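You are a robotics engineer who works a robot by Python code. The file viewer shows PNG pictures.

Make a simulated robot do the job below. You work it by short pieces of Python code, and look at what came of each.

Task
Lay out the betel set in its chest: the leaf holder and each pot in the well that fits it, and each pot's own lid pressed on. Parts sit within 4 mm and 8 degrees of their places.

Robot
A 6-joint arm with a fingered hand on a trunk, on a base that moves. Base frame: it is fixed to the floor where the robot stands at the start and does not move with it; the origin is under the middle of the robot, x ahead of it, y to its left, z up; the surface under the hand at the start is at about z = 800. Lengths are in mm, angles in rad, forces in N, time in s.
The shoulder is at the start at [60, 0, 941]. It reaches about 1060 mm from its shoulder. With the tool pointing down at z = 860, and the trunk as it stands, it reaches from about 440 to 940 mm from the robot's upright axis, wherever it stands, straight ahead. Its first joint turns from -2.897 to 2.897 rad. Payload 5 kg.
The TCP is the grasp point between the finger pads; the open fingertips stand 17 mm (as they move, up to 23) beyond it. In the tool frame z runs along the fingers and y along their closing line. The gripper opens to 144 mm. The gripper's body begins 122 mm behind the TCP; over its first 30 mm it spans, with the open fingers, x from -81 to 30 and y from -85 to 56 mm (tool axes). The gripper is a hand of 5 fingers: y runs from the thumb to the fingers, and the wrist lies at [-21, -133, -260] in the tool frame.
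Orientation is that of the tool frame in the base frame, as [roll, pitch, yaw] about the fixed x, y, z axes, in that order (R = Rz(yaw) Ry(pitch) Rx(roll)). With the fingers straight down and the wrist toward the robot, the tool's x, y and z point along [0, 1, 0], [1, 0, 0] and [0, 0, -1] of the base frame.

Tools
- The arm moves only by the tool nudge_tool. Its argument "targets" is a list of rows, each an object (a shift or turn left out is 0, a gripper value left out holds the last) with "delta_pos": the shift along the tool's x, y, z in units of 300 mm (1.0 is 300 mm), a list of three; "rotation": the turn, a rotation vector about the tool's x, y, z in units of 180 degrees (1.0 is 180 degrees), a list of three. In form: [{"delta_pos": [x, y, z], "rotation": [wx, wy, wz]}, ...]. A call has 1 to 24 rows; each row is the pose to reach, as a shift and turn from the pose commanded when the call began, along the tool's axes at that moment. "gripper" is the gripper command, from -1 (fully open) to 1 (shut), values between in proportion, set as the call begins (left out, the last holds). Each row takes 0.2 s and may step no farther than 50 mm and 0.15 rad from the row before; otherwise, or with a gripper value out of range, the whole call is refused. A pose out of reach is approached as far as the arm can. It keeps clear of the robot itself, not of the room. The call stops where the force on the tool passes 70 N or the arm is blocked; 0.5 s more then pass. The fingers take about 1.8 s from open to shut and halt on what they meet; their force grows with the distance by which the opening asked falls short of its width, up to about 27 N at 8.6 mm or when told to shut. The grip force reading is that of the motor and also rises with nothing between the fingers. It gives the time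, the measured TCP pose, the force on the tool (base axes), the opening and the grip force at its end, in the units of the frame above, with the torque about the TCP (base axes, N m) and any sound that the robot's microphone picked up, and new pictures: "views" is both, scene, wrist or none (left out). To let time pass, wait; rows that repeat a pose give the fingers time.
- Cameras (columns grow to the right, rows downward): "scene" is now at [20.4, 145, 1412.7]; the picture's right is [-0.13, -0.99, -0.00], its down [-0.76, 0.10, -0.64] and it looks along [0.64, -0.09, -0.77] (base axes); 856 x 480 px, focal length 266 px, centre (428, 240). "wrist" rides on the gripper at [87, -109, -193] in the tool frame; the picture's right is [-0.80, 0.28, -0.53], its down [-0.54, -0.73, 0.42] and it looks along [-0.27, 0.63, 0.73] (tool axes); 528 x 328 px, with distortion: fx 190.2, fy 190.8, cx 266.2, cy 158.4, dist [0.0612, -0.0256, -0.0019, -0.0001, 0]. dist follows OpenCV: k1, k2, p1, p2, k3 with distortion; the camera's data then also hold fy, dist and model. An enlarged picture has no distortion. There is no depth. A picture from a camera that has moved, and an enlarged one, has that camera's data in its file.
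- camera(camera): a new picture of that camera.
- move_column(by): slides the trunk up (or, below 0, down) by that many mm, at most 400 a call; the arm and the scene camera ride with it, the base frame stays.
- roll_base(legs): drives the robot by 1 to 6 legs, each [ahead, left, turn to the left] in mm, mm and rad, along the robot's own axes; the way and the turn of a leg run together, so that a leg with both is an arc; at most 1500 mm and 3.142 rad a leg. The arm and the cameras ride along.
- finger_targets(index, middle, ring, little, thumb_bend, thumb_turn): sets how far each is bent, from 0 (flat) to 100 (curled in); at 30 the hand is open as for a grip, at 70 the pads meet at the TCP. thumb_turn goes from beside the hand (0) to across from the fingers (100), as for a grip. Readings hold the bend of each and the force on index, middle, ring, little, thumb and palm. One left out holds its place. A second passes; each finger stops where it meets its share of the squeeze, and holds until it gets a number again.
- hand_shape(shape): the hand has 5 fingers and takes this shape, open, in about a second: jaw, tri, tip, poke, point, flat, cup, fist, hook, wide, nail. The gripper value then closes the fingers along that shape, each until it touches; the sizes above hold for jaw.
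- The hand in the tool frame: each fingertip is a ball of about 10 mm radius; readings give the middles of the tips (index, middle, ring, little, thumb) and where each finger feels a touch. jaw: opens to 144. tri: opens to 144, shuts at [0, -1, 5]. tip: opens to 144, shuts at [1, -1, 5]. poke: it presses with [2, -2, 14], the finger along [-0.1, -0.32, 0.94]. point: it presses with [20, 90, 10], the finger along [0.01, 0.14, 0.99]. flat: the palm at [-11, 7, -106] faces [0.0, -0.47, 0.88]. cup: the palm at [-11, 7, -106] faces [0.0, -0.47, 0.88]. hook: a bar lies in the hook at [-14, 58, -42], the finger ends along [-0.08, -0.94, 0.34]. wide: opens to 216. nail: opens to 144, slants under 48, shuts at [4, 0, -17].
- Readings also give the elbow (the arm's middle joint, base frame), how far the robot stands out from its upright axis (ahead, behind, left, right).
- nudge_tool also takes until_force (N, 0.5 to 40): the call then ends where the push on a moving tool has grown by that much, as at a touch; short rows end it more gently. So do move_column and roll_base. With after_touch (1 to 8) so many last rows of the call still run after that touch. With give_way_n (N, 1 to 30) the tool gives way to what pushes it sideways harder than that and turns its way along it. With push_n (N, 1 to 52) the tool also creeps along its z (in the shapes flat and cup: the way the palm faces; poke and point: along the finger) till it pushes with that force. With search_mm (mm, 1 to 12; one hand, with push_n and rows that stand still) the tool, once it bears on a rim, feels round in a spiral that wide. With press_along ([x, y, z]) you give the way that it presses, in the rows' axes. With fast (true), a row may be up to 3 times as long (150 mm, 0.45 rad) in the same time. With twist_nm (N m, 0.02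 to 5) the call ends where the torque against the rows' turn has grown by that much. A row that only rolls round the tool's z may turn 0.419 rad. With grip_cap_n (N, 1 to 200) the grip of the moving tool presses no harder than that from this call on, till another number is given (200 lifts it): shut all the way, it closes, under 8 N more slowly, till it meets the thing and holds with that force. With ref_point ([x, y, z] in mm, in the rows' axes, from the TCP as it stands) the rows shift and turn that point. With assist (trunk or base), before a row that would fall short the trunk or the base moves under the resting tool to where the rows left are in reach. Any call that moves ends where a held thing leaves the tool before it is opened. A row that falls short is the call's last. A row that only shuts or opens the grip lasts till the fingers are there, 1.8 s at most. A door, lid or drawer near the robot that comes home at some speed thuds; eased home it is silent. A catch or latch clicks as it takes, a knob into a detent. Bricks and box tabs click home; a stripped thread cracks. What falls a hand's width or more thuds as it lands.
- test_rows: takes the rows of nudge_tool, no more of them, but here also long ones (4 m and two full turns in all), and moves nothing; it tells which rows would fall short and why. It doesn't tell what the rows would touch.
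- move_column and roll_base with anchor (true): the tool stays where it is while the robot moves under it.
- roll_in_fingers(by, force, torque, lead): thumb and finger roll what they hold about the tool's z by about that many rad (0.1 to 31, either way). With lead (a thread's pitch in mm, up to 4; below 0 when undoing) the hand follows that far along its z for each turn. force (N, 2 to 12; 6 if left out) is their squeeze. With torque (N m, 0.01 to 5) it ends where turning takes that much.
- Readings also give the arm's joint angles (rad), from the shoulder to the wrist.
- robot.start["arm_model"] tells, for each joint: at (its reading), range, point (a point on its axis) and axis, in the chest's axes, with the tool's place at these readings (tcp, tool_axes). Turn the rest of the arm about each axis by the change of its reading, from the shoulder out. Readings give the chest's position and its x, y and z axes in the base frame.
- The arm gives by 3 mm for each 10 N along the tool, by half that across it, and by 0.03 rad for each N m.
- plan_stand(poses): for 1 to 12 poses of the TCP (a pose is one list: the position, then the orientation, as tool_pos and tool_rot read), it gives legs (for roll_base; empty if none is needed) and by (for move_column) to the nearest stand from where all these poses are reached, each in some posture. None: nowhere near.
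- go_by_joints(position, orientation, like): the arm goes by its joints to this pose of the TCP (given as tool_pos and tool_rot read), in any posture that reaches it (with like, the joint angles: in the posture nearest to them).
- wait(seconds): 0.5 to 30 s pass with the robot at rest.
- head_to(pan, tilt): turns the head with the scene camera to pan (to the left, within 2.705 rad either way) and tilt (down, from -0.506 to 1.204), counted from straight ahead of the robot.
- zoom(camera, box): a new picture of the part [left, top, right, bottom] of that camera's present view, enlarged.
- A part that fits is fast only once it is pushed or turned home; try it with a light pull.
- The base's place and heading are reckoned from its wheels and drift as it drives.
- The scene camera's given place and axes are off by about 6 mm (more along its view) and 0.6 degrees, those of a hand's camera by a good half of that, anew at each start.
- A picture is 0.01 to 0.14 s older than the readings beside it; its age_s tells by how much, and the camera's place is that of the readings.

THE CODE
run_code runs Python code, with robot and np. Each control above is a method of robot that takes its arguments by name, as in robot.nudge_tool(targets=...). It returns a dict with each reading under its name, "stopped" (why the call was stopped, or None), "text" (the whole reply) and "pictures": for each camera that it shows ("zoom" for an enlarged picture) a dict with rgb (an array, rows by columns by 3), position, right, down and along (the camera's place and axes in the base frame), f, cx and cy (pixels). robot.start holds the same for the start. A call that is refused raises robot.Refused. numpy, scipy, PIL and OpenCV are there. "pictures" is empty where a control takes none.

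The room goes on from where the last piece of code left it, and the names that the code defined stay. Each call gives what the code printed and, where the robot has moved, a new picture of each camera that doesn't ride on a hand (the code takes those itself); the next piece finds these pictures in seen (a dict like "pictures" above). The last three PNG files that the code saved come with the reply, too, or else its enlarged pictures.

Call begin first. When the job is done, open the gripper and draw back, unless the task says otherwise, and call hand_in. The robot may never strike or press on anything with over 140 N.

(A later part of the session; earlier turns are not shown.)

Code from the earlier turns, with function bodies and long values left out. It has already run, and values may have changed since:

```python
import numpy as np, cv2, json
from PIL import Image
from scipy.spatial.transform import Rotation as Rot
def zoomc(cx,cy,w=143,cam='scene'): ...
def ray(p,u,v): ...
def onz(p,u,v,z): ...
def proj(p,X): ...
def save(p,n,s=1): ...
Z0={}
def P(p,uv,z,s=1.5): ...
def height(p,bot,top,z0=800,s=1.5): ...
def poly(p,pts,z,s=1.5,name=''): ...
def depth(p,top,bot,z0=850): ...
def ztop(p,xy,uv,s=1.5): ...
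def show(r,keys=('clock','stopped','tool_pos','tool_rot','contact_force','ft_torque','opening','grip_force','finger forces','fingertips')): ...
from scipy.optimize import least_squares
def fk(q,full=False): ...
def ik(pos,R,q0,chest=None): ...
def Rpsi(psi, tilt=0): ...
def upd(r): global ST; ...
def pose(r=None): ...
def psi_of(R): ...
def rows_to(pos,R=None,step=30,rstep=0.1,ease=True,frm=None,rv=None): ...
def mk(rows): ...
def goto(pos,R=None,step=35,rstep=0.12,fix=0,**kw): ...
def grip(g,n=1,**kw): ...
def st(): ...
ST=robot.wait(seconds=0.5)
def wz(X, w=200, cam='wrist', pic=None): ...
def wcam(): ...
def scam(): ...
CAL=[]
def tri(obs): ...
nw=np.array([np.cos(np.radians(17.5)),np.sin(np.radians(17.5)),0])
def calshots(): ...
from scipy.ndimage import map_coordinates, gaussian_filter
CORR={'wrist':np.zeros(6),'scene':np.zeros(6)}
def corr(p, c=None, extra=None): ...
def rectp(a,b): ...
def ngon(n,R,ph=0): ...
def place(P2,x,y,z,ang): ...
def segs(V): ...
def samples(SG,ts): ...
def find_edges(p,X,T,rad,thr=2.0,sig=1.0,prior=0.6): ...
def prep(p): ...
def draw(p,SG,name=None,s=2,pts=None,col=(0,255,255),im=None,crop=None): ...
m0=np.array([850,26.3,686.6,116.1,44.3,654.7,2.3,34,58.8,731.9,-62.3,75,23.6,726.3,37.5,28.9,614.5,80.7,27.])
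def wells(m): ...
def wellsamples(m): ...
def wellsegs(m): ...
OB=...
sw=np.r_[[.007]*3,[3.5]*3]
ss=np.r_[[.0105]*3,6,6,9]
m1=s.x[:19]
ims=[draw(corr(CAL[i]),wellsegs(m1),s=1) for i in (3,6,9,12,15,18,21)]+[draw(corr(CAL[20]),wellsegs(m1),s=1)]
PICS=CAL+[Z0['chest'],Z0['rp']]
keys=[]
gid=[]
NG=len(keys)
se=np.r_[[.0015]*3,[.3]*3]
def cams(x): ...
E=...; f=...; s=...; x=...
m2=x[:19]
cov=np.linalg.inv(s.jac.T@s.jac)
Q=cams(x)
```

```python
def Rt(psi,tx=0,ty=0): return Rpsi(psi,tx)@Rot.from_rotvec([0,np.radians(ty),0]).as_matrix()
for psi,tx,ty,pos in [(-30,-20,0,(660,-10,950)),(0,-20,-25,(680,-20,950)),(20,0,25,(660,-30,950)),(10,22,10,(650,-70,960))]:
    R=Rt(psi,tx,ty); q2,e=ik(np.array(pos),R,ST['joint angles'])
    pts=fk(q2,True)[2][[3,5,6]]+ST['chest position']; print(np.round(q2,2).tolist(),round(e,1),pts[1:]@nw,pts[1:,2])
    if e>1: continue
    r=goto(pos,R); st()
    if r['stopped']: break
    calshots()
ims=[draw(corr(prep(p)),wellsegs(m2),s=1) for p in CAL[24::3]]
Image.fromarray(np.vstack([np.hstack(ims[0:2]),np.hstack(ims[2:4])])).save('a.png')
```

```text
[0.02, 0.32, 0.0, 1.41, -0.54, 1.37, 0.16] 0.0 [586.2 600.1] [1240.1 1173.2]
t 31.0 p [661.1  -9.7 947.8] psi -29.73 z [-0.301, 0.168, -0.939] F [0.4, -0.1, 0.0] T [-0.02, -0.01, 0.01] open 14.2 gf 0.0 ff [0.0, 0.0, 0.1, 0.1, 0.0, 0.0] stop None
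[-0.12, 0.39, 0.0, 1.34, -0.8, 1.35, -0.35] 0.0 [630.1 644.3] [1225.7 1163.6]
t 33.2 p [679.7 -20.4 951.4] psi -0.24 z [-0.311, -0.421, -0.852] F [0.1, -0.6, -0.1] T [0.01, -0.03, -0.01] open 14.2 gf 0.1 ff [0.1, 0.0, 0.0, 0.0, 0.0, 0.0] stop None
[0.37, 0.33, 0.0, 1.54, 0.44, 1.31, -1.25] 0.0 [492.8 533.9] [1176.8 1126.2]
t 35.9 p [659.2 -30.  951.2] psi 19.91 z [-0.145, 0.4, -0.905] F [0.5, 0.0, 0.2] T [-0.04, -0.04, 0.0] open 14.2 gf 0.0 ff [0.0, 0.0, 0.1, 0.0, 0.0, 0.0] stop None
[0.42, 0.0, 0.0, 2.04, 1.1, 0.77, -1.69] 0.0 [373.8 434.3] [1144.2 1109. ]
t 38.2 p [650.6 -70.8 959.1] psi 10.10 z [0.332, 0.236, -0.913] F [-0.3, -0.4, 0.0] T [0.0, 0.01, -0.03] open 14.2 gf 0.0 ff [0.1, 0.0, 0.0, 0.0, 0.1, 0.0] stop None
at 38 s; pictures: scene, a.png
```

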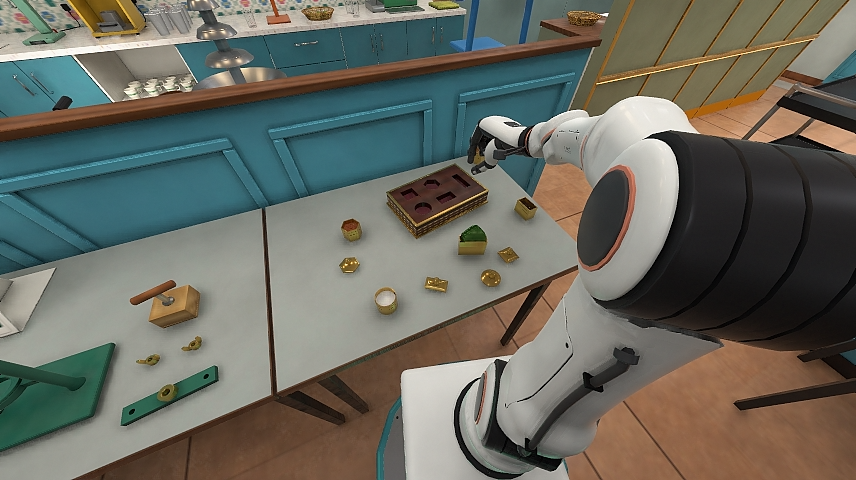

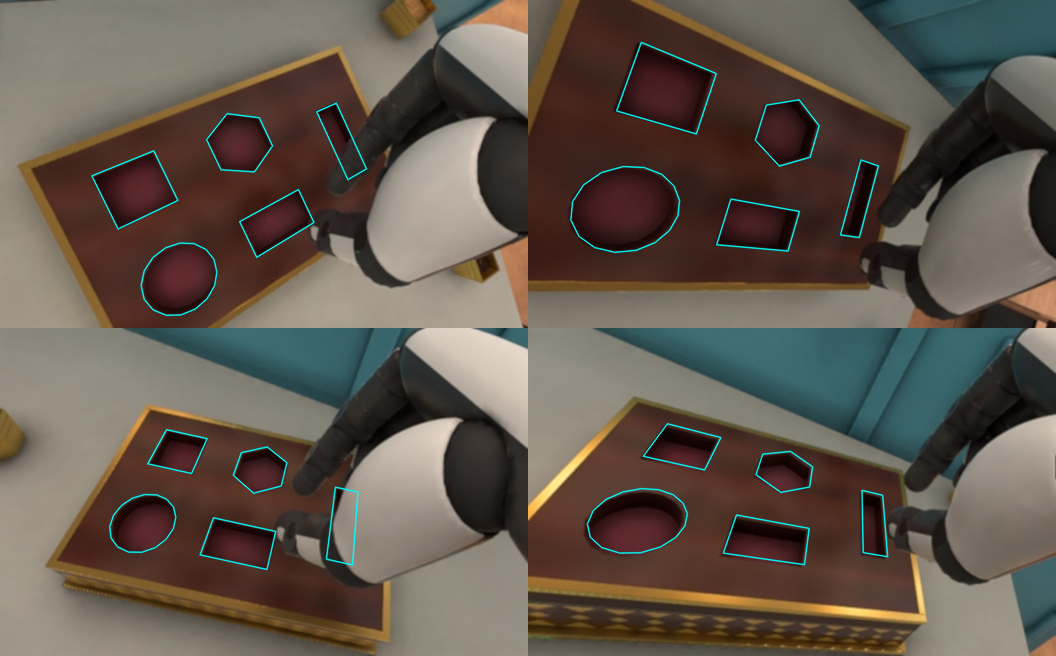

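```python
PICS=CAL+[Z0['chest'],Z0['rp']]
for p in PICS: prep(p)
keys=[];gid=[]
for p in PICS:
    if p['cam']=='wrist':
        k=tuple(p['tool'][0].round(1))
        if k not in keys: keys.append(k)
        gid.append(keys.index(k))
    else: gid.append(-1)
NG=len(keys)
x=np.r_[m2,CORR['wrist'],CORR['scene'],np.zeros(6*NG)]
for rad in (7,5,4,3,2.5):
    X,T=wellsamples(x[:19]);E=[]
    for q in cams(x):
        e,n,ok,prof=find_edges(q,X,T,rad,thr=1.5)
        ends=prof[:,[0,-1]];red=(ends[...,0]>1.25*ends[...,1]).all(1)
        E.append((e,n,ok&red))
    s=least_squares(f,x,x_scale='jac',max_nfev=15);x=s.x
X,T=wellsamples(x[:19])
print(rad,[round(float(np.median(np.abs(((proj(q,X[ok])-e[ok])*n[ok]).sum(1)))),2) for q,(e,n,ok) in zip(cams(x),E)])
m2=x[:19].copy();CORR['wrist']=x[19:25].copy();CORR['scene']=x[25:31].copy()
print(np.round(m2,2).tolist(),np.round(CORR['wrist'],4).tolist(),np.round(CORR['scene'],4).tolist())
print(np.round(x[31:].reshape(-1,6)*[1e3,1e3,1e3,1,1,1],2))
cov=np.linalg.inv(s.jac.T@s.jac);print(np.round(np.sqrt(np.diag(cov))[:31],3).tolist())
C0={k:corr(v) for k,v in Z0.items()}
# table height from chest's foot corners seen in scene and wrist
print(tri([(C0['chest'],1101/1.5,397/1.5),(corr(CAL[0]),755/2,602/2)]))
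print(tri([(C0['chest'],1109/1.5,290/1.5),(corr(CAL[0]),793/2,562/2)]))
print(tri([(C0['rp'],345/1.5,81/1.5),(corr(CAL[0]),906/2,266/2)]))
print('depth',depth(C0['chest'],(415,269),(416,307),m2[0]),depth(C0['chest'],(761,299),(756,337),m2[0]),depth(C0['chest'],(820,144),(815,182),m2[0]))
```

```text
2.5 [0.13, 0.35, 0.25, 0.14, 0.35, 0.37, 0.15, 0.25, 0.25, 0.22, 0.38, 0.32, 0.21, 0.29, 0.3, 0.17, 0.31, 0.31, 0.25, 0.23, 0.26, 0.23, 0.38, 0.31, 0.22, 0.17, 0.22, 0.22, 0.29, 0.24, 0.18, 0.26, 0.29, 0.32, 0.13, 0.16]
[851.13, 26.7, 669.21, 118.52, 44.15, 638.22, 6.14, 34.15, 58.26, 713.81, -57.12, 73.82, 23.75, 707.99, 41.37, 28.33, 599.34, 83.26, 26.95] [-0.0022, 0.0005, 0.0072, -1.6467, 0.8069, 5.4463] [-0.0086, -0.0002, -0.0021, -0.3987, 3.1718, -1.2767]
[[-0.5 -0.9 -0.2  0.4  0.2 -0.1]
 [-2.2  0.4  1.8 -0.2 -0.4 -0.3]
 [ 0.4  0.4  0.5 -0.2  0.1 -0.1]
 [-1.2 -0.4  0.8  0.  -0.3 -0.1]
 [ 0.4  2.9  0.4 -1.   0.4 -0.7]
 [ 1.4 -0.5  1.9  0.1  0.8 -0. ]
 [-0.5  0.2  0.5 -0.2 -0.3  0.2]
 [-0.4 -0.5 -4.3  0.1 -0.2  0.2]
 [ 0.7 -2.2 -2.3  0.9 -0.1  0.1]
 [ 0.5  0.2  1.5 -0.3  0.4  0.1]
 [-0.2 -2.7 -1.7  0.6 -0.6  0.7]]
[0.424, 0.138, 0.249, 0.27, 0.109, 0.205, 0.205, 0.107, 0.143, 0.253, 0.248, 0.197, 0.159, 0.187, 0.191, 0.064, 0.271, 0.275, 0.067, 0.001, 0.001, 0.002, 0.508, 0.458, 0.63, 0.002, 0.003, 0.002, 2.44, 1.981, 2.37]
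(array([ 653.3, -143.1,  800.1]), array([0.1, 0.1]))
(array([ 658.8, -138.3,  847.4]), array([0.6, 0.6]))
(array([ 883.8, -136.8,  846. ]), array([0.4, 0.4]))
depth (np.float64(17.7), np.float64(0.4)) (np.float64(17.8), np.float64(0.6)) (np.float64(17.8), np.float64(0.4))
at 38 s; pictures: none, as the robot has not moved
```

```python
print('hexpot',height(C0['hexpot'],(641,333),(612,243)),height(C0['hexpot'],(720,307),(697,220)))
print('rectpot',height(C0['rp'],(831,699),(863,609)),height(C0['rp'],(724,601),(753,511)))
print('sqpot',height(C0['rp'],(415,205),(432,114)),height(C0['rp'],(333,170),(345,81)))
print('leaf',height(C0['R'],(357,359),(371,245)),height(C0['R'],(584,357),(620,243)))
poly(C0['hexpot'],[(551,207),(577,146),(657,121),(719,157),(697,220),(612,243)],844,name='hexpot')
poly(C0['rp'],[(753,511),(824,483),(935,579),(863,609)],844,name='rectpot')
poly(C0['rp'],[(345,81),(398,38),(483,70),(432,114)],844,name='sqpot')
poly(C0['R'],[(363,185),(609,184),(620,243),(371,245)],857.5,name='leaf')
poly(C0['R'],[(357,359),(584,357),(351,305)],800,name='leafbot')
poly(C0['roundpot'],[(323,385),(428,289),(520,370),(415,466)],844,name='roundpot')
for z in (808,):
    poly(C0['hexpot'],[(534,542),(590,475),(681,469),(719,532),(665,601),(572,606)],z,name='hexlid')
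    poly(C0['R'],[(76,554),(267,592),(246,690),(50,653)],z,name='rectlid')
    poly(C0['R'],[(707,337),(817,284),(905,378),(795,436)],z,name='sqlid')
    poly(C0['R'],[(560,560),(645,488),(740,572),(657,645)],z,name='roundlid')
q=[0.3,0,0,1.9,0,1,-0.7]
def reach(name,pos,psis):
    for psi in psis:
        best=None
        for q0 in (q,[0,0,0,1.9,-1,1.5,1.],[0.3,0,0,1.9,1,1.5,-2.3],[0.3,0,0,1.9,-1,-1.5,1],[0.3,0,0,1.9,1,-1.5,-1]):
            q2,e=ik(np.array(pos,float),Rpsi(psi),q0)
            if e<1: best=q2;break
        R0=pose()[1];p0=pose()[0]
        t=robot.test_rows(targets=mk([(R0.T@(np.array(pos)-p0),Rot.from_matrix(R0.T@Rpsi(psi)).as_rotvec())]))
        print(name,psi,None if best is None else np.round(best,2).tolist(),t['text'][:230].replace('\n',' '))
reach('leaf',(458,-36,840),[-7])
reach('slot',(714,-57,873),[-63,117])
reach('roundpot',(325,205,833),[0,30,75,120,-45])
reach('sqpot',(893,-170,833),[45,-45])
reach('rectlid',(362,78,825),[-20,70,-110,0])
reach('roundlid',(362,-68,825),[-10,45,80])
```

```text
hexpot (array([538. , 306.1, 800. ]), np.float64(844.576363918928), np.float64(0.7979673710494564)) (array([545.9, 280.7, 800. ]), np.float64(842.8885498656888), np.float64(1.1363575704269702))
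rectpot (array([ 553.8, -238.4,  800. ]), np.float64(843.316255819764), np.float64(1.5401486206827584)) (array([ 606.2, -217.5,  800. ]), np.float64(843.4709730054286), np.float64(0.7146505596295769))
sqpot (array([ 857.9, -167. ,  800. ]), np.float64(844.4977884542908), np.float64(0.3419395428552182)) (array([ 887.6, -138. ,  800. ]), np.float64(843.58816091863), np.float64(0.3569351354059486))
leaf (array([450.5,   1.2, 800. ]), np.float64(857.1770668202088), np.float64(0.9082482837893622)) (array([441.9, -70.3, 800. ]), np.float64(857.9383030975977), np.float64(1.354988459778487))
hexpot c [564.4 299.5 844. ] len [26.9 26.6 28.2 27.5 26.9 27.1] ang [ -13.7  -72.3 -132.6  167.2  103.6   48.2]
rectpot c [ 585.5 -241.5  844. ] len [31.9 55.8 31.7 55.8] ang [ -70.1 -159.   109.9   21.2]
sqpot c [ 887.4 -167.6  844. ] len [42.2 41.3 41.7 41.5] ang [ -46.1 -134.1  134.2   46.6]
leaf c [457.6 -36.1 857.5] len [74.9 23.1 74.3 23.5] ang [-97.2 172.6  83.1  -5.9]
leafbot c [454.7 -23.4 800. ] len [72.  75.3 21.6] ang [-96.8  66.5 173.5]
roundpot c [321.9 205.7 844. ] len [37.5 35.7 36.6 34.7] ang [ -48.4 -139.7  130.    41.8]
hexlid c [451.  304.1 808. ] len [27.7 27.9 28.3 27.5 27.4 27.9] ang [ -33.3  -92.8 -153.9  146.6   86.2   27.7]
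rectlid c [360.4  78.4 808. ] len [56.9 32.6 56.6 33.6] ang [-110.5  159.3   70.5  -20.1]
sqlid c [ 427.  -136.1  808. ] len [44.2 42.2 44.  42.9] ang [ -68.8 -159.   112.1   21.2]
roundlid c [360.2 -66.9 808. ] len [38.1 37.4 36.9 37.1] ang [ -56.3 -148.7  123.3   33.1]
leaf -7 [0.16, -0.4, 0.0, 2.53, -0.05, 0.43, -0.19] every row is in reach fingertips at the last pose, as now bent (base frame): [[476.0, -36.0, 833.0], [452.0, -47.0, 905.0], [444.0, -69.0, 918.0], [440.0, -86.0, 926.0], [441.0, -33.0, 835.0]]
slot -63 [-0.09, 0.43, 0.0, 1.52, -1.04, 1.23, 1.17] every row is in reach fingertips at the last pose, as now bent (base frame): [[723.0, -71.0, 867.0], [701.0, -57.0, 939.0], [678.0, -63.0, 952.0], [662.0, -69.0, 960.0], [706.0, -40.0, 869.0]]
slot 117 None would fall short: row 1 (row 1: joint 6 at its end (1 is at the shoulder); short by 8.0 mm and 0.157 rad; the last pose is in reach with the trunk moved by 50.0 mm; with assist the robot looks for a place from which the rows are i
roundpot 0 None would fall short: row 1 (row 1: the arm would meet the robot's body; short by 206.0 mm and 0.209 rad; the last pose is in reach with the trunk moved by -50.0 mm; with assist the robot looks for a place from which the rows are in r
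roundpot 30 None would fall short: row 1 (row 1: joint 3 at its end (1 is at the shoulder); short by 162.0 mm and 0.192 rad; no clear posture reaches the last pose from here; it does with the base -100.0 mm ahead and 0.0 to the left; it does with 
roundpot 75 [-0.27, -0.41, 0.0, 2.55, 0.55, 0.95, -1.8] every row is in reach fingertips at the last pose, as now bent (base frame): [[329.0, 222.0, 826.0], [336.0, 198.0, 898.0], [356.0, 187.0, 911.0], [372.0, 181.0, 919.0], [321.0, 188.0, 828.0]]
roundpot 120 [-0.28, -0.09, 0.0, 2.28, 0.25, 1.45, -2.56] every row is in reach fingertips at the last pose, as now bent (base frame): [[316.0, 220.0, 826.0], [338.0, 207.0, 898.0], [360.0, 214.0, 911.0], [376.0, 221.0, 919.0], [334.0, 190.0, 828.0]]
roundpot -45 [-1.07, -0.21, 0.0, 2.39, -1.08, 1.48, 1.73] every row is in reach fingertips at the last pose, as now bent (base frame): [[338.0, 194.0, 826.0], [313.0, 201.0, 898.0], [293.0, 188.0, 911.0], [280.0, 177.0, 919.0], [313.0, 218.0, 828.0]]
sqpot 45 None would fall short: row 1 (row 1: the arm is stretched; short by 41.0 mm and 0.105 rad; no clear posture reaches the last pose from here; it does with the base 100.0 mm ahead and 0.0 to the left and the trunk moved by 150.0; it does
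sqpot -45 [0.13, 1.0, 0.0, 0.69, -0.77, 1.14, 0.52] every row is in reach fingertips at the last pose, as now bent (base frame): [[906.0, -180.0, 827.0], [881.0, -174.0, 899.0], [862.0, -187.0, 912.0], [848.0, -197.0, 920.0], [881.0, -156.0, 829.0]]
rectlid -20 None would fall short: row 1 (row 1: joint 3 at its end (1 is at the shoulder); short by 138.0 mm and 0.279 rad; no clear posture reaches the last pose from here; it does with the base -100.0 mm ahead and 0.0 to the left; it does with 
rectlid 70 [0.2, -0.32, 0.0, 2.51, 0.46, 1.18, -2.19] every row is in reach fingertips at the last pose, as now bent (base frame): [[367.0, 95.0, 818.0], [372.0, 70.0, 890.0], [392.0, 57.0, 903.0], [407.0, 49.0, 911.0], [356.0, 62.0, 820.0]]
rectlid -110 [-0.57, -0.01, 0.0, 2.21, -0.93, 1.79, 2.07] every row is in reach fingertips at the last pose, as now bent (base frame): [[358.0, 62.0, 818.0], [353.0, 87.0, 890.0], [333.0, 100.0, 903.0], [317.0, 108.0, 911.0], [369.0, 96.0, 820.0]]
rectlid 0 None would fall short: row 1 (row 1: joint 3 at its end (1 is at the shoulder); short by 127.0 mm and 0.175 rad; no clear posture reaches the last pose from here; it does with the base -100.0 mm ahead and 0.0 to the left; it does with 
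roundlid -10 None would fall short: row 1 (row 1: joint 3 at its end (1 is at the shoulder); short by 98.0 mm and 0.175 rad; no clear posture reaches the last pose from here; it does with the base -71.0 mm ahead and 71.0 to the left; it does with t
roundlid 45 [0.67, -0.31, 0.0, 2.5, 0.44, 1.21, -2.23] every row is in reach fingertips at the last pose, as now bent (base frame): [[374.0, -55.0, 818.0], [367.0, -79.0, 890.0], [380.0, -99.0, 903.0], [391.0, -113.0, 911.0], [350.0, -80.0, 820.0]]
roundlid 80 [0.6, -0.08, 0.0, 2.29, 0.16, 1.54, -2.72] every row is in reach fingertips at the last pose, as now bent (base frame): [[365.0, -50.0, 818.0], [373.0, -74.0, 890.0], [395.0, -83.0, 903.0], [411.0, -88.0, 911.0], [360.0, -85.0, 820.0]]
at 38 s; pictures: scene
```

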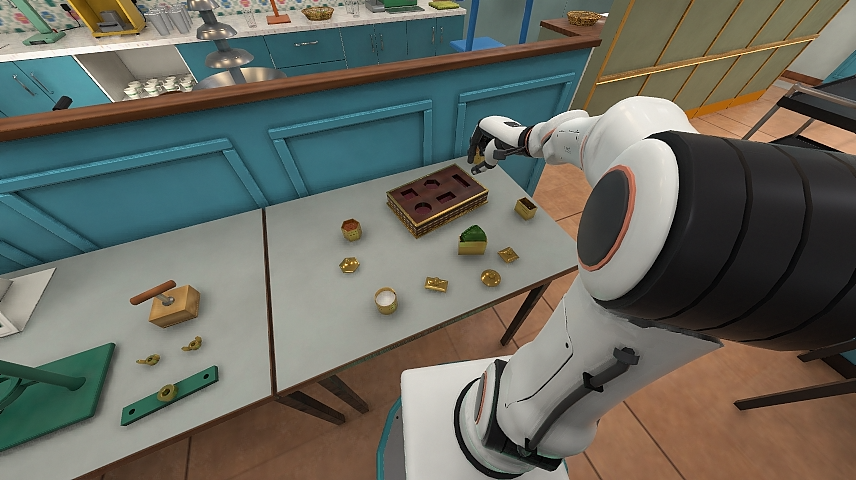

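```python
print('leaf top',ztop(C0['R'],(457.6,-36.1),(515,100)))
print('knob tops',ztop(C0['hexpot'],(451,304.1),(608,487)),ztop(C0['R'],(360.4,78.4),(161,574)),ztop(C0['R'],(427,-136.1),(826,305)),ztop(C0['R'],(360.2,-66.9),(665,515)))
upd(robot.hand_shape(shape='tri'))
goto((560,-60,980),Rpsi(-7),gripper=0.2)
goto((457.6,-36.1,935),Rpsi(-7),fix=1); st(); print(ST['joint angles'],ST['chest position'])
L1=prep(wz(np.array([457.6,-36.1,840]),130)); save(L1,'a.png',2)
```

```text
leaf top [457.5 -36.3 908.4]
knob tops [451.1 303.9 833.8] [360.4  78.6 834.1] [ 427.1 -136.   835. ] [360.6 -66.2 834.7]
t 43.9 p [457.2 -36.  936. ] psi -6.81 z [0.002, 0.001, -1.0] F [-0.4, 0.4, -0.7] T [0.07, -0.06, -0.01] open 57.2 gf 0.0 ff [0.0, 0.0, 0.1, 0.0, 0.0, 0.0] stop None
[0.161, -0.515, 0.0, 2.358, -0.152, 0.761, -0.265] [-0.3, 0.2, 941.4]
at 44 s; pictures: scene, a.png
```

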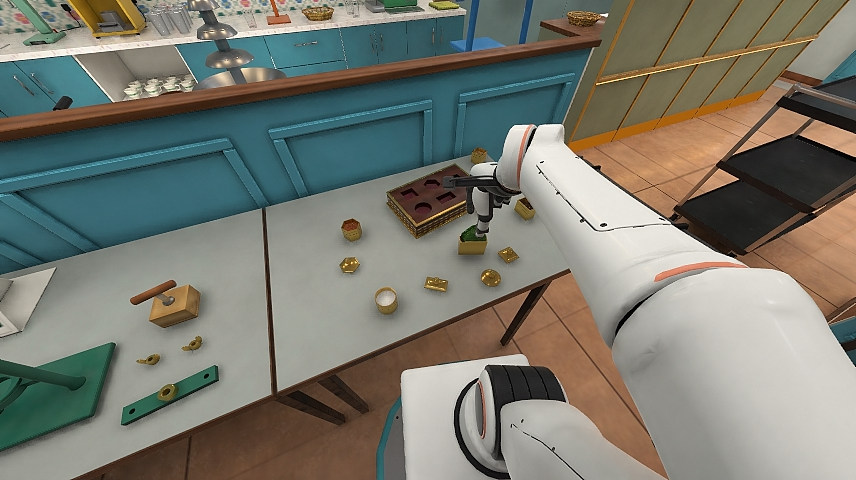

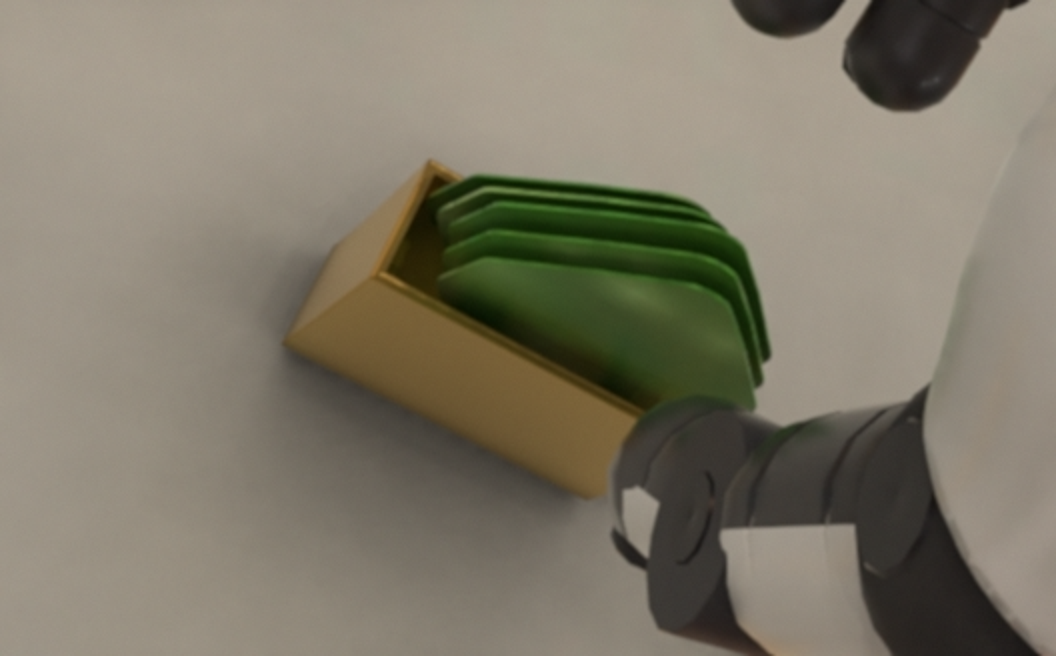

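```python
def Rof(v): # v=(x,y,z,yaw deg,tiltx deg,tilty deg)
    return Rot.from_rotvec(np.radians([v[4],v[5],0])).as_matrix()@Rot.from_rotvec([0,0,np.radians(v[3])]).as_matrix()
def prism_edges(P2,z0,z1,cam,top=True,bot=True,vert=True,smooth=False,topfar=True):
    n=len(P2);out=[];vis=[]
    for i in range(n):
        a,b=P2[i],P2[(i+1)%n];nn=np.array([b[1]-a[1],a[0]-b[0]]);nn/=np.linalg.norm(nn)
        vis.append(nn@(cam[:2]-a)/np.linalg.norm(cam-np.r_[a,z1]))
    for i in range(n):
        a,b=P2[i],P2[(i+1)%n]
        if top and (topfar or vis[i]>0): out.append((np.r_[a,z1],np.r_[b,z1]))
        if bot and vis[i]>0.02: out.append((np.r_[a,z0],np.r_[b,z0]))
        if vert:
            v1,v2=vis[i-1]>0,vis[i]>0
            if (v1!=v2) or (v1 and v2 and not smooth): out.append((np.r_[a,z0],np.r_[a,z1]))
    return out
def m_leaf(d,cam): return prism_edges(rectp(d[0],d[1]),0,d[2]-2.5,cam,top=False)+[(np.r_[a,d[2]],np.r_[b,d[2]]) for a,b in segs(rectp(d[0]+d[3],d[1]+d[3]))]
def m_box(d,cam): return prism_edges(rectp(d[0],d[1]),0,d[2],cam)+[(np.r_[a,d[2]],np.r_[b,d[2]]) for a,b in segs(rectp(d[0]-2*d[3],d[1]-2*d[3]))]
def m_hex(d,cam): return prism_edges(ngon(6,d[0]),0,d[1],cam)+[(np.r_[a,d[1]],np.r_[b,d[1]]) for a,b in segs(ngon(6,d[0]-d[2]/.866))]
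def m_round(d,cam): return prism_edges(ngon(48,d[0]),0,d[1],cam,smooth=True)+[(np.r_[a,d[1]],np.r_[b,d[1]]) for a,b in segs(ngon(48,d[0]-d[2]))]
def osamples(SG,L=None,sp=2.5):
    X=[];T=[];N=[]
    for i,(a,b) in enumerate(SG):
        l=np.linalg.norm(b-a)
        n=L[i] if L is not None else max(1,int((l-3)/sp))
        N.append(n); ts=[.5] if n==1 else np.linspace(min(.3,2/l),1-min(.3,2/l),n)
        for t in ts: X.append(a+(b-a)*t);T.append((b-a)/l)
    return np.array(X),np.array(T),N
def gold(c): return (c[...,0]>1.35*c[...,2])&(c[...,0]>c[...,1]*0.98)&(c[...,0]>45)
def fit_obj(model,d0,v0,pics,sv=(5,5,.3,5,.1,.1),sd=None,rads=(8,5,3,2.5),out=None,vp=None,mask=None,show=True,crop=True):
    d0=np.array(d0,float);v0=np.array(v0,float);sv=np.array(sv,float);vp=v0 if vp is None else np.array(vp,float)
    sd=np.full(len(d0),1e-3) if sd is None else np.array(sd,float)
    Q=[corr(prep(p),extra=p.get('extra')) for p in pics];x=np.r_[v0,d0]
    for rad in rads:
        E=[]
        for q in Q:
            R=Rof(x);cam=R.T@(q['position']-x[:3]);X,T,N=osamples(model(x[6:],cam))
            Xw=X@R.T+x[:3]
            e,n,ok,prof=find_edges(q,Xw,T@R.T,rad,thr=1.5,sig=0.8)
            g=gold(prof).any(1); dark=((prof.max(-1)<95)&(prof.max(-1)-prof.min(-1)<14)).sum(1)>2
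            ok=ok&g&~dark
            if mask is not None: ok&=mask(X,Xw,q)
            J=np.stack([(osamples(model(x[6:]+1e-3*np.eye(len(d0))[k],cam),N)[0]-X)/1e-3 for k in range(len(d0))],-1)
            E.append((e,n,ok,X,J,x[6:].copy()))
        def f(x):
            R=Rof(x);res=[(x[:6]-vp)/sv,(x[6:]-d0)/sd]
            for q,(e,n,ok,X,J,dd) in zip(Q,E):
                Xw=(X[ok]+J[ok]@(x[6:]-dd))@R.T+x[:3]
                d=((proj(q,Xw)-e[ok])*n[ok]).sum(1)/max(0.7,rad/4)
                res.append(np.sign(d)*np.sqrt(np.log1p(d*d))*0.6)
            return np.concatenate(res)
        s=least_squares(f,x,x_scale=np.r_[np.minimum(sv,1),np.minimum(sd,1)],max_nfev=30);x=s.x
    sig=np.sqrt(np.diag(np.linalg.inv(s.jac.T@s.jac)))
    R=Rof(x);ims=[];meds=[]
    for q,(e,n,ok,X,J,dd) in zip(Q,E):
        cam=R.T@(q['position']-x[:3]);SG=[(R@a+x[:3],R@b+x[:3]) for a,b in model(x[6:],cam)]
        Xw=X@R.T+x[:3];d=((proj(q,Xw[ok])-e[ok])*n[ok]).sum(1);meds.append((int(ok.sum()),round(float(np.median(np.abs(d))),2) if ok.any() else None))
        uv=proj(q,Xw);c=(uv.min(0)+uv.max(0))/2;hw=max((uv.max(0)-uv.min(0)).max()*0.75,40)
        sc=640/(2*hw);Mx=np.array([[sc,0,-sc*(c[0]-hw)+0.5*sc-0.5],[0,sc,-sc*(c[1]-hw)+0.5*sc-0.5]])
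        qq=dict(q);qq.update(rgb=cv2.warpAffine(q['rgb'],Mx,(640,640),flags=cv2.INTER_CUBIC),f=q['f']*sc,cx=(q['cx']-c[0]+hw)*sc,cy=(q['cy']-c[1]+hw)*sc)
        ims.append(draw(qq,SG,s=1,pts=(e[ok]-c+hw)*sc))
    if out: Image.fromarray(np.hstack(ims) if len(ims)<4 else np.vstack([np.hstack(ims[:2]),np.hstack(ims[2:4])])).save(out)
    if show: print('pose',np.round(x[:6],2).tolist(),'sig',np.round(sig[:6],2).tolist(),'dims',np.round(x[6:],2).tolist(),meds)
    return x[:6],x[6:]
vL,dL=fit_obj(m_leaf,[72,22,57.5,1.5],[457.6,-36.1,800,83,0,0],[L1,Z0['R']],sd=[1,1,1,1],out='a.png')
```

```text
pose [457.87, -37.19, 799.88, 82.8, -0.0, 0.03] sig [0.24, 0.16, 0.29, 0.22, 0.09, 0.1] dims [72.01, 22.26, 56.95, 0.75] [(84, 0.39), (80, 1.22)]
at 44 s; pictures: a.png
```

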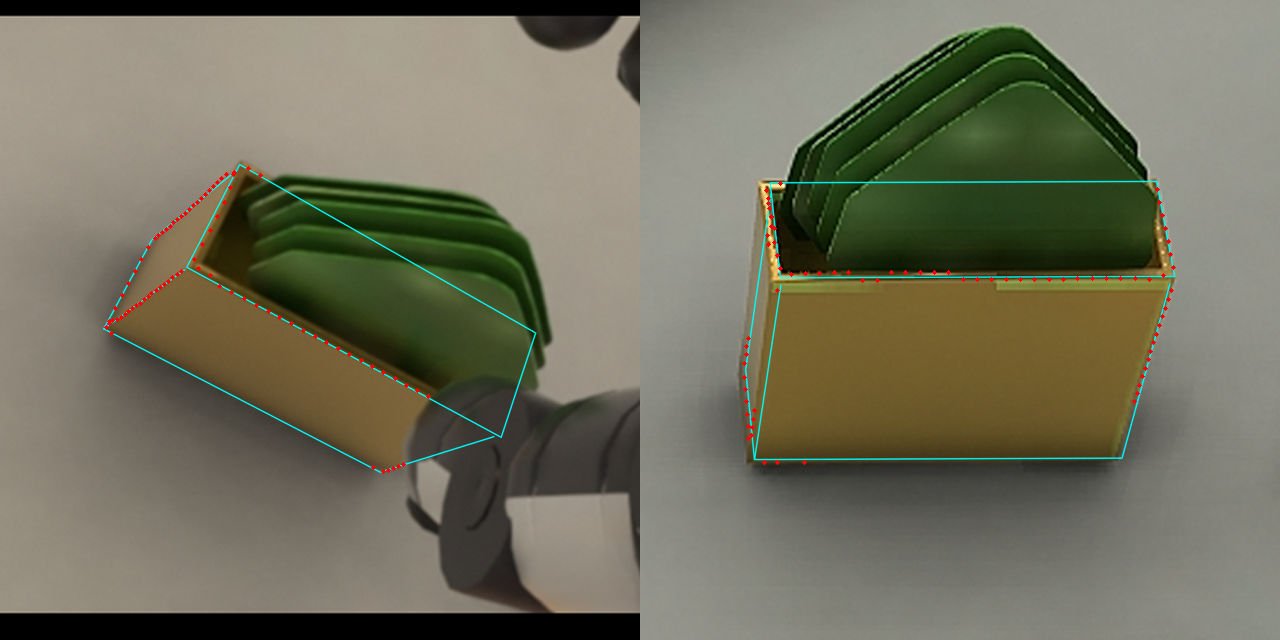

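```python
import inspect
src=open('/dev/null').read()
goto((457.9,-37,875),Rpsi(-7.2),step=15,until_force=5); st()
goto((457.9,-37,849),Rpsi(-7.2),step=10,until_force=5,fix=2); st()
L2=prep(wz(np.array([457.6,-36.1,840]),150)); save(L2,'a.png',2)
print(ST['fingertips'],ST['joint angles'],ST['chest position'])
```

```text
t 47.5 p [457.2 -37.7 873.8] psi -7.26 z [-0.009, 0.004, -1.0] F [1.2, 0.8, 0.2] T [0.01, 0.03, 0.02] open 57.2 gf 0.1 ff [0.0, 0.1, 0.0, 0.0, 0.1, 0.0] stop None
t 50.4 p [460.  -35.9 848.6] psi -7.32 z [-0.005, 0.003, -1.0] F [0.2, -0.3, 0.3] T [-0.02, 0.02, 0.03] open 57.2 gf 0.2 ff [0.1, 0.1, 0.1, 0.1, 0.0, 0.1] stop None
[[11.9, 38.1, 5.4], [-11.9, 38.6, 5.0], [-35.1, -9.9, -78.0], [-51.1, -11.3, -87.9], [-0.1, -39.9, 4.3]] [0.155, -0.415, 0.0, 2.51, -0.07, 0.473, -0.187] [-0.3, 0.2, 941.4]
at 50 s; pictures: scene, a.png
```

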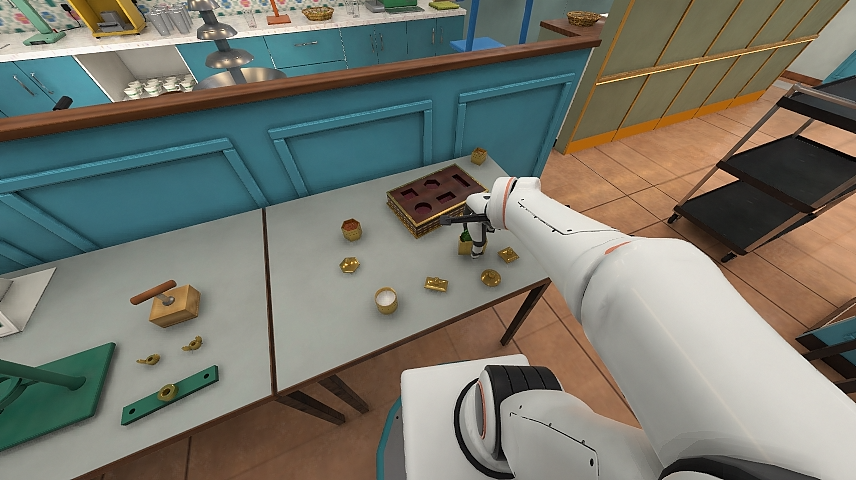

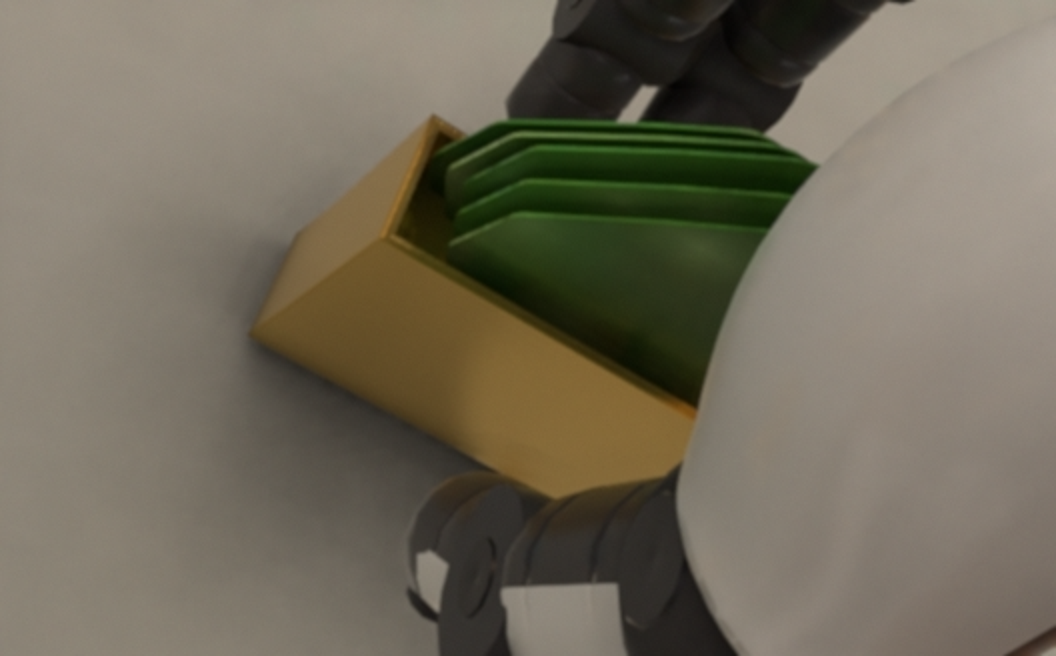

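```python
grip(1,grip_cap_n=5); st()
grip(1,n=3); st(); print(ST['fingertips'])
grip(1,n=3,grip_cap_n=14); st(); print(ST['text'])
L3=prep(wz(np.array([457.6,-36.1,840]),150))
def fit_obj_src(): pass
v2,_=fit_obj(m_leaf,dL,vL,[L2])
v3,_=fit_obj(m_leaf,dL,v2,[L3],sv=(3,3,.3,3,2,2),out='a.png')
```

```text
t 52.3 p [459.9 -35.8 848.7] psi -7.32 z [-0.005, 0.003, -1.0] F [0.1, -0.3, 0.4] T [0.01, -0.03, 0.01] open 18.7 gf 5.1 ff [1.3, 2.7, 0.1, 0.0, 4.0, 0.0] stop None
t 53.2 p [460.  -35.8 848.7] psi -7.32 z [-0.005, 0.003, -1.0] F [0.2, 0.7, 0.3] T [-0.03, -0.01, 0.01] open 19.2 gf 4.9 ff [2.1, 2.7, 0.0, 0.1, 4.7, 0.0] stop None
[[12.3, 17.8, 4.9], [-12.2, 17.2, 6.0], [-35.5, -8.4, -91.0], [-52.1, -7.0, -98.5], [-0.6, -23.2, 4.4]]
t 54.0 p [460.1 -35.9 848.7] psi -7.32 z [-0.003, 0.002, -1.0] F [0.0, -0.7, 0.0] T [0.0, -0.01, 0.0] open 18.0 gf 14.0 ff [6.5, 6.6, 0.1, 0.0, 12.9, 0.1] stop None
clock: 54.0
tool_pos: [460.1, -35.9, 848.7]
tool_rot: [-3.138, -0.002, 1.443]
contact_force: [0.0, -0.7, 0.0]
mean force: [0.28, 0.12, -0.04]
ft_torque: [0.0, -0.01, 0.0]
opening: 18.0
grip_force: 14.0
shape: tri
bend: [66.0, 66.0, 100.0, 100.0, 64.0, 100.0]
finger forces: [6.5, 6.6, 0.1, 0.0, 12.9, 0.1]
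fingertips: [[11.5, 18.0, 5.8], [-13.3, 17.6, 6.1], [-35.3, -5.5, -93.5], [-53.5, -7.9, -99.2], [1.5, -22.2, 3.9]]
touch: [[12.0, 10.5, 5.0], [-13.0, 10.2, 5.1], -, -, [-0.3, -13.0, 3.9]]
joint angles: [0.157, -0.415, 0.0, 2.51, -0.068, 0.471, -0.188]
elbow: [-42.4, 14.8, 1280.6]
joints allow a turn about the tool's z of: [0.0, 0.0]
trunk travel left (down, up): [-350.0, 240.0]
robot x, y, heading: [-1.1, 0.9, -0.002]
stands out: [532.0, 319.0, 319.0, 319.0]
chest position: [-0.2, 0.2, 941.4]
chest axes: [[1.0, 0.0, -0.0002], [0.0, 1.0, -0.0003], [0.0002, 0.0003, 1.0]]
head pan, tilt: [-0.133, 0.874]
pose [460.05, -35.48, 800.05, 83.15, -0.01, 0.17] sig [0.16, 0.14, 0.28, 0.18, 0.09, 0.09] dims [72.01, 22.26, 56.95, 0.75] [(111, 0.44)]
pose [460.25, -37.97, 800.05, 81.77, -0.32, 0.71] sig [0.41, 0.23, 0.3, 0.3, 0.24, 0.36] dims [72.01, 22.26, 56.95, 0.75] [(74, 0.24)]
at 54 s; pictures: scene, a.png
```

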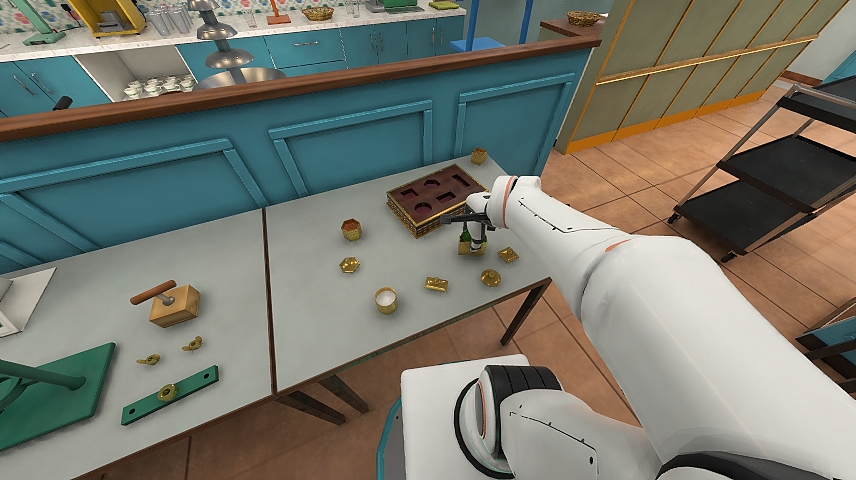

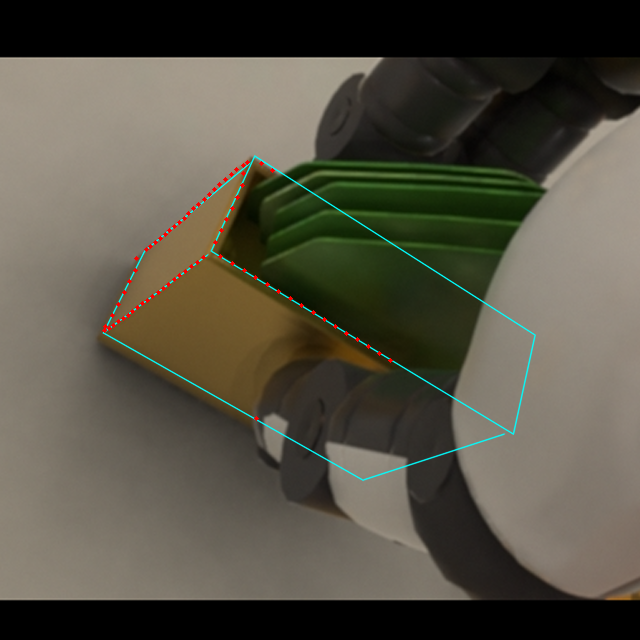

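```python
def handmask(Xw,q):
    if q['cam']!='wrist' or 'tips' not in q: return np.ones(len(Xw),bool)
    t,R=q['tool'];th=np.array(q['tips'][4]);ok=np.ones(len(Xw),bool)
    o=q['position'];D=Xw-o;dist=np.linalg.norm(D,axis=1);D/=dist[:,None]
    balls=[(th,12.5),(th+[0,-9,-11],14),(th+[0,-18,-22],15),(th+[0,-25,-36],16),(th*[1,.6,1]+[0,-40,-55],20),(np.array([5,-45,-80.]),26),(np.array([5,-45,-105.]),28)]
    ix=np.array(q['tips'][0]);balls+=[(ix,11.5),(ix+[0,6,-15],12)]
    for c,r in balls:
        C=t+R@c-o;s=D@C;ok&=~((np.linalg.norm(C-D*s[:,None],axis=1)<r)&(s<dist+3))
    return ok
_wz=wz
def wz(X,w=200,cam='wrist'):
    z=_wz(np.array(X,float),w,cam);z['tips']=ST['fingertips'];return prep(z)
def fit_obj(model,d0,v0,pics,sv=(5,5,.3,5,.1,.1),sd=None,rads=(8,5,3,2.5),out=None,vp=None,mask=None,show=True):
    d0=np.array(d0,float);v0=np.array(v0,float);sv=np.array(sv,float);vp=v0 if vp is None else np.array(vp,float)
    sd=np.full(len(d0),1e-3) if sd is None else np.array(sd,float)
    Q=[corr(prep(p),extra=p.get('extra')) for p in pics];x=np.r_[v0,d0]
    for rad in rads:
        E=[]
        for q in Q:
            R=Rof(x);cam=R.T@(q['position']-x[:3]);X,T,N=osamples(model(x[6:],cam))
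            Xw=X@R.T+x[:3]
            e,n,ok,prof=find_edges(q,Xw,T@R.T,rad,thr=1.5,sig=0.8)
            ok=ok&gold(prof).any(1)&handmask(Xw,q)
            if mask is not None: ok&=mask(X,Xw,q)
            J=np.stack([(osamples(model(x[6:]+1e-3*np.eye(len(d0))[k],cam),N)[0]-X)/1e-3 if sd[k]>2e-3 else 0*X for k in range(len(d0))],-1)
            E.append((e,n,ok,X,J,x[6:].copy()))
        def f(x):
            R=Rof(x);res=[(x[:6]-vp)/sv,(x[6:]-d0)/sd]
            for q,(e,n,ok,X,J,dd) in zip(Q,E):
                if not ok.any(): continue
                Xw=(X[ok]+J[ok]@(x[6:]-dd))@R.T+x[:3]
                d=((proj(q,Xw)-e[ok])*n[ok]).sum(1)/max(0.7,rad/3)
                res.append(np.sign(d)*np.sqrt(np.log1p(d*d))*0.6)
            return np.concatenate(res)
        s=least_squares(f,x,x_scale=np.r_[np.minimum(sv,1),np.minimum(sd,1)],max_nfev=30);x=s.x
    sig=np.sqrt(np.diag(np.linalg.inv(s.jac.T@s.jac)))
    R=Rof(x);ims=[];meds=[]
    for q,(e,n,ok,X,J,dd) in zip(Q,E):
        cam=R.T@(q['position']-x[:3]);SG=[(R@a+x[:3],R@b+x[:3]) for a,b in model(x[6:],cam)]
        Xw=X@R.T+x[:3]
        if ok.any():
            d=((proj(q,Xw[ok])-e[ok])*n[ok]).sum(1);meds.append((int(ok.sum()),round(float(np.median(np.abs(d))),2)))
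        uv=proj(q,Xw);c=(uv.min(0)+uv.max(0))/2;hw=max((uv.max(0)-uv.min(0)).max()*0.75,40)
        sc=640/(2*hw);Mx=np.array([[sc,0,-sc*(c[0]-hw)+0.5*sc-0.5],[0,sc,-sc*(c[1]-hw)+0.5*sc-0.5]])
        qq=dict(q);qq.update(rgb=cv2.warpAffine(q['rgb'],Mx,(640,640),flags=cv2.INTER_CUBIC),f=q['f']*sc,cx=(q['cx']-c[0]+hw)*sc,cy=(q['cy']-c[1]+hw)*sc)
        ims.append(draw(qq,SG,s=1,pts=(e[ok]-c+hw)*sc))
    if out: Image.fromarray(np.hstack(ims) if len(ims)<4 else np.vstack([np.hstack(ims[:2]),np.hstack(ims[2:4])])).save(out)
    if show: print('pose',np.round(x[:6],2).tolist(),'sig',np.round(sig[:6],2).tolist(),'dims',np.round(x[6:],2).tolist(),meds)
    return x[:6],x[6:]
def to_tool(v,tool=None):
    t,R=tool or pose();return R.T@(v[:3]-t),R.T@Rof(v)
def vec_of(p,Ro):
    z=Ro[:,2];ax=np.cross([0,0,1],z);s=np.linalg.norm(ax);w=ax/s*np.arctan2(s,z[2]) if s>1e-9 else np.zeros(3)
    Rz=Rot.from_rotvec(w).as_matrix().T@Ro
    return np.r_[p,np.degrees(np.arctan2(Rz[1,0],Rz[0,0])),np.degrees(w[:2])]
def from_tool(H,tool=None):
    t,R=tool or pose();return vec_of(t+R@H[0],R@H[1])
def tool_for(H,v):
    R=Rof(v)@H[1].T;return np.array(v[:3])-R@H[0],R
L3['tips']=ST['fingertips']
v3,_=fit_obj(m_leaf,dL,v2,[L3],sv=(3,3,.3,3,2,2),out='a.png')
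H=to_tool(v3);print(H[0])
p,R=pose()
goto(p+[0,0,25],R,step=10);st()
goto(p+[10,0,100],R,step=20);st()
L4=wz(from_tool(H)[:3]+[0,0,30],150)
v4,_=fit_obj(m_leaf,dL,from_tool(H),[L4],sv=(3,3,.5,3,2,2),out='b.png');H=to_tool(v4);print(H[0],np.round(H[1],3).tolist())
```

```text
pose [458.14, -36.67, 800.04, 81.96, 0.61, 2.63] sig [0.21, 0.19, 0.3, 0.33, 0.26, 0.19] dims [72.01, 22.26, 56.95, 0.75] [(85, 0.12)]
[-1.1 -1.7 48.7]
t 55.1 p [458.6 -35.4 873.5] psi -7.32 z [-0.003, 0.002, -1.0] F [-0.2, 0.2, -1.4] T [0.01, 0.0, -0.02] open 18.6 gf 13.7 ff [6.2, 6.5, 0.1, 0.1, 12.8, 0.0] stop None
t 56.8 p [470.3 -35.4 947.9] psi -7.32 z [-0.005, 0.003, -1.0] F [0.2, -0.4, -1.4] T [0.0, 0.0, -0.01] open 18.6 gf 14.3 ff [6.4, 6.6, 0.0, 0.0, 12.9, 0.0] stop None
pose [469.0, -35.48, 899.23, 81.81, 0.64, 2.25] sig [0.25, 0.2, 0.49, 0.32, 0.27, 0.19] dims [72.01, 22.26, 56.95, 0.75] [(86, 0.12)]
[-0.3 -1.  48.7] [[1.0, 0.015, -0.004], [0.015, -0.999, 0.035], [-0.004, -0.035, -0.999]]
at 57 s; pictures: scene, a.png, b.png
```

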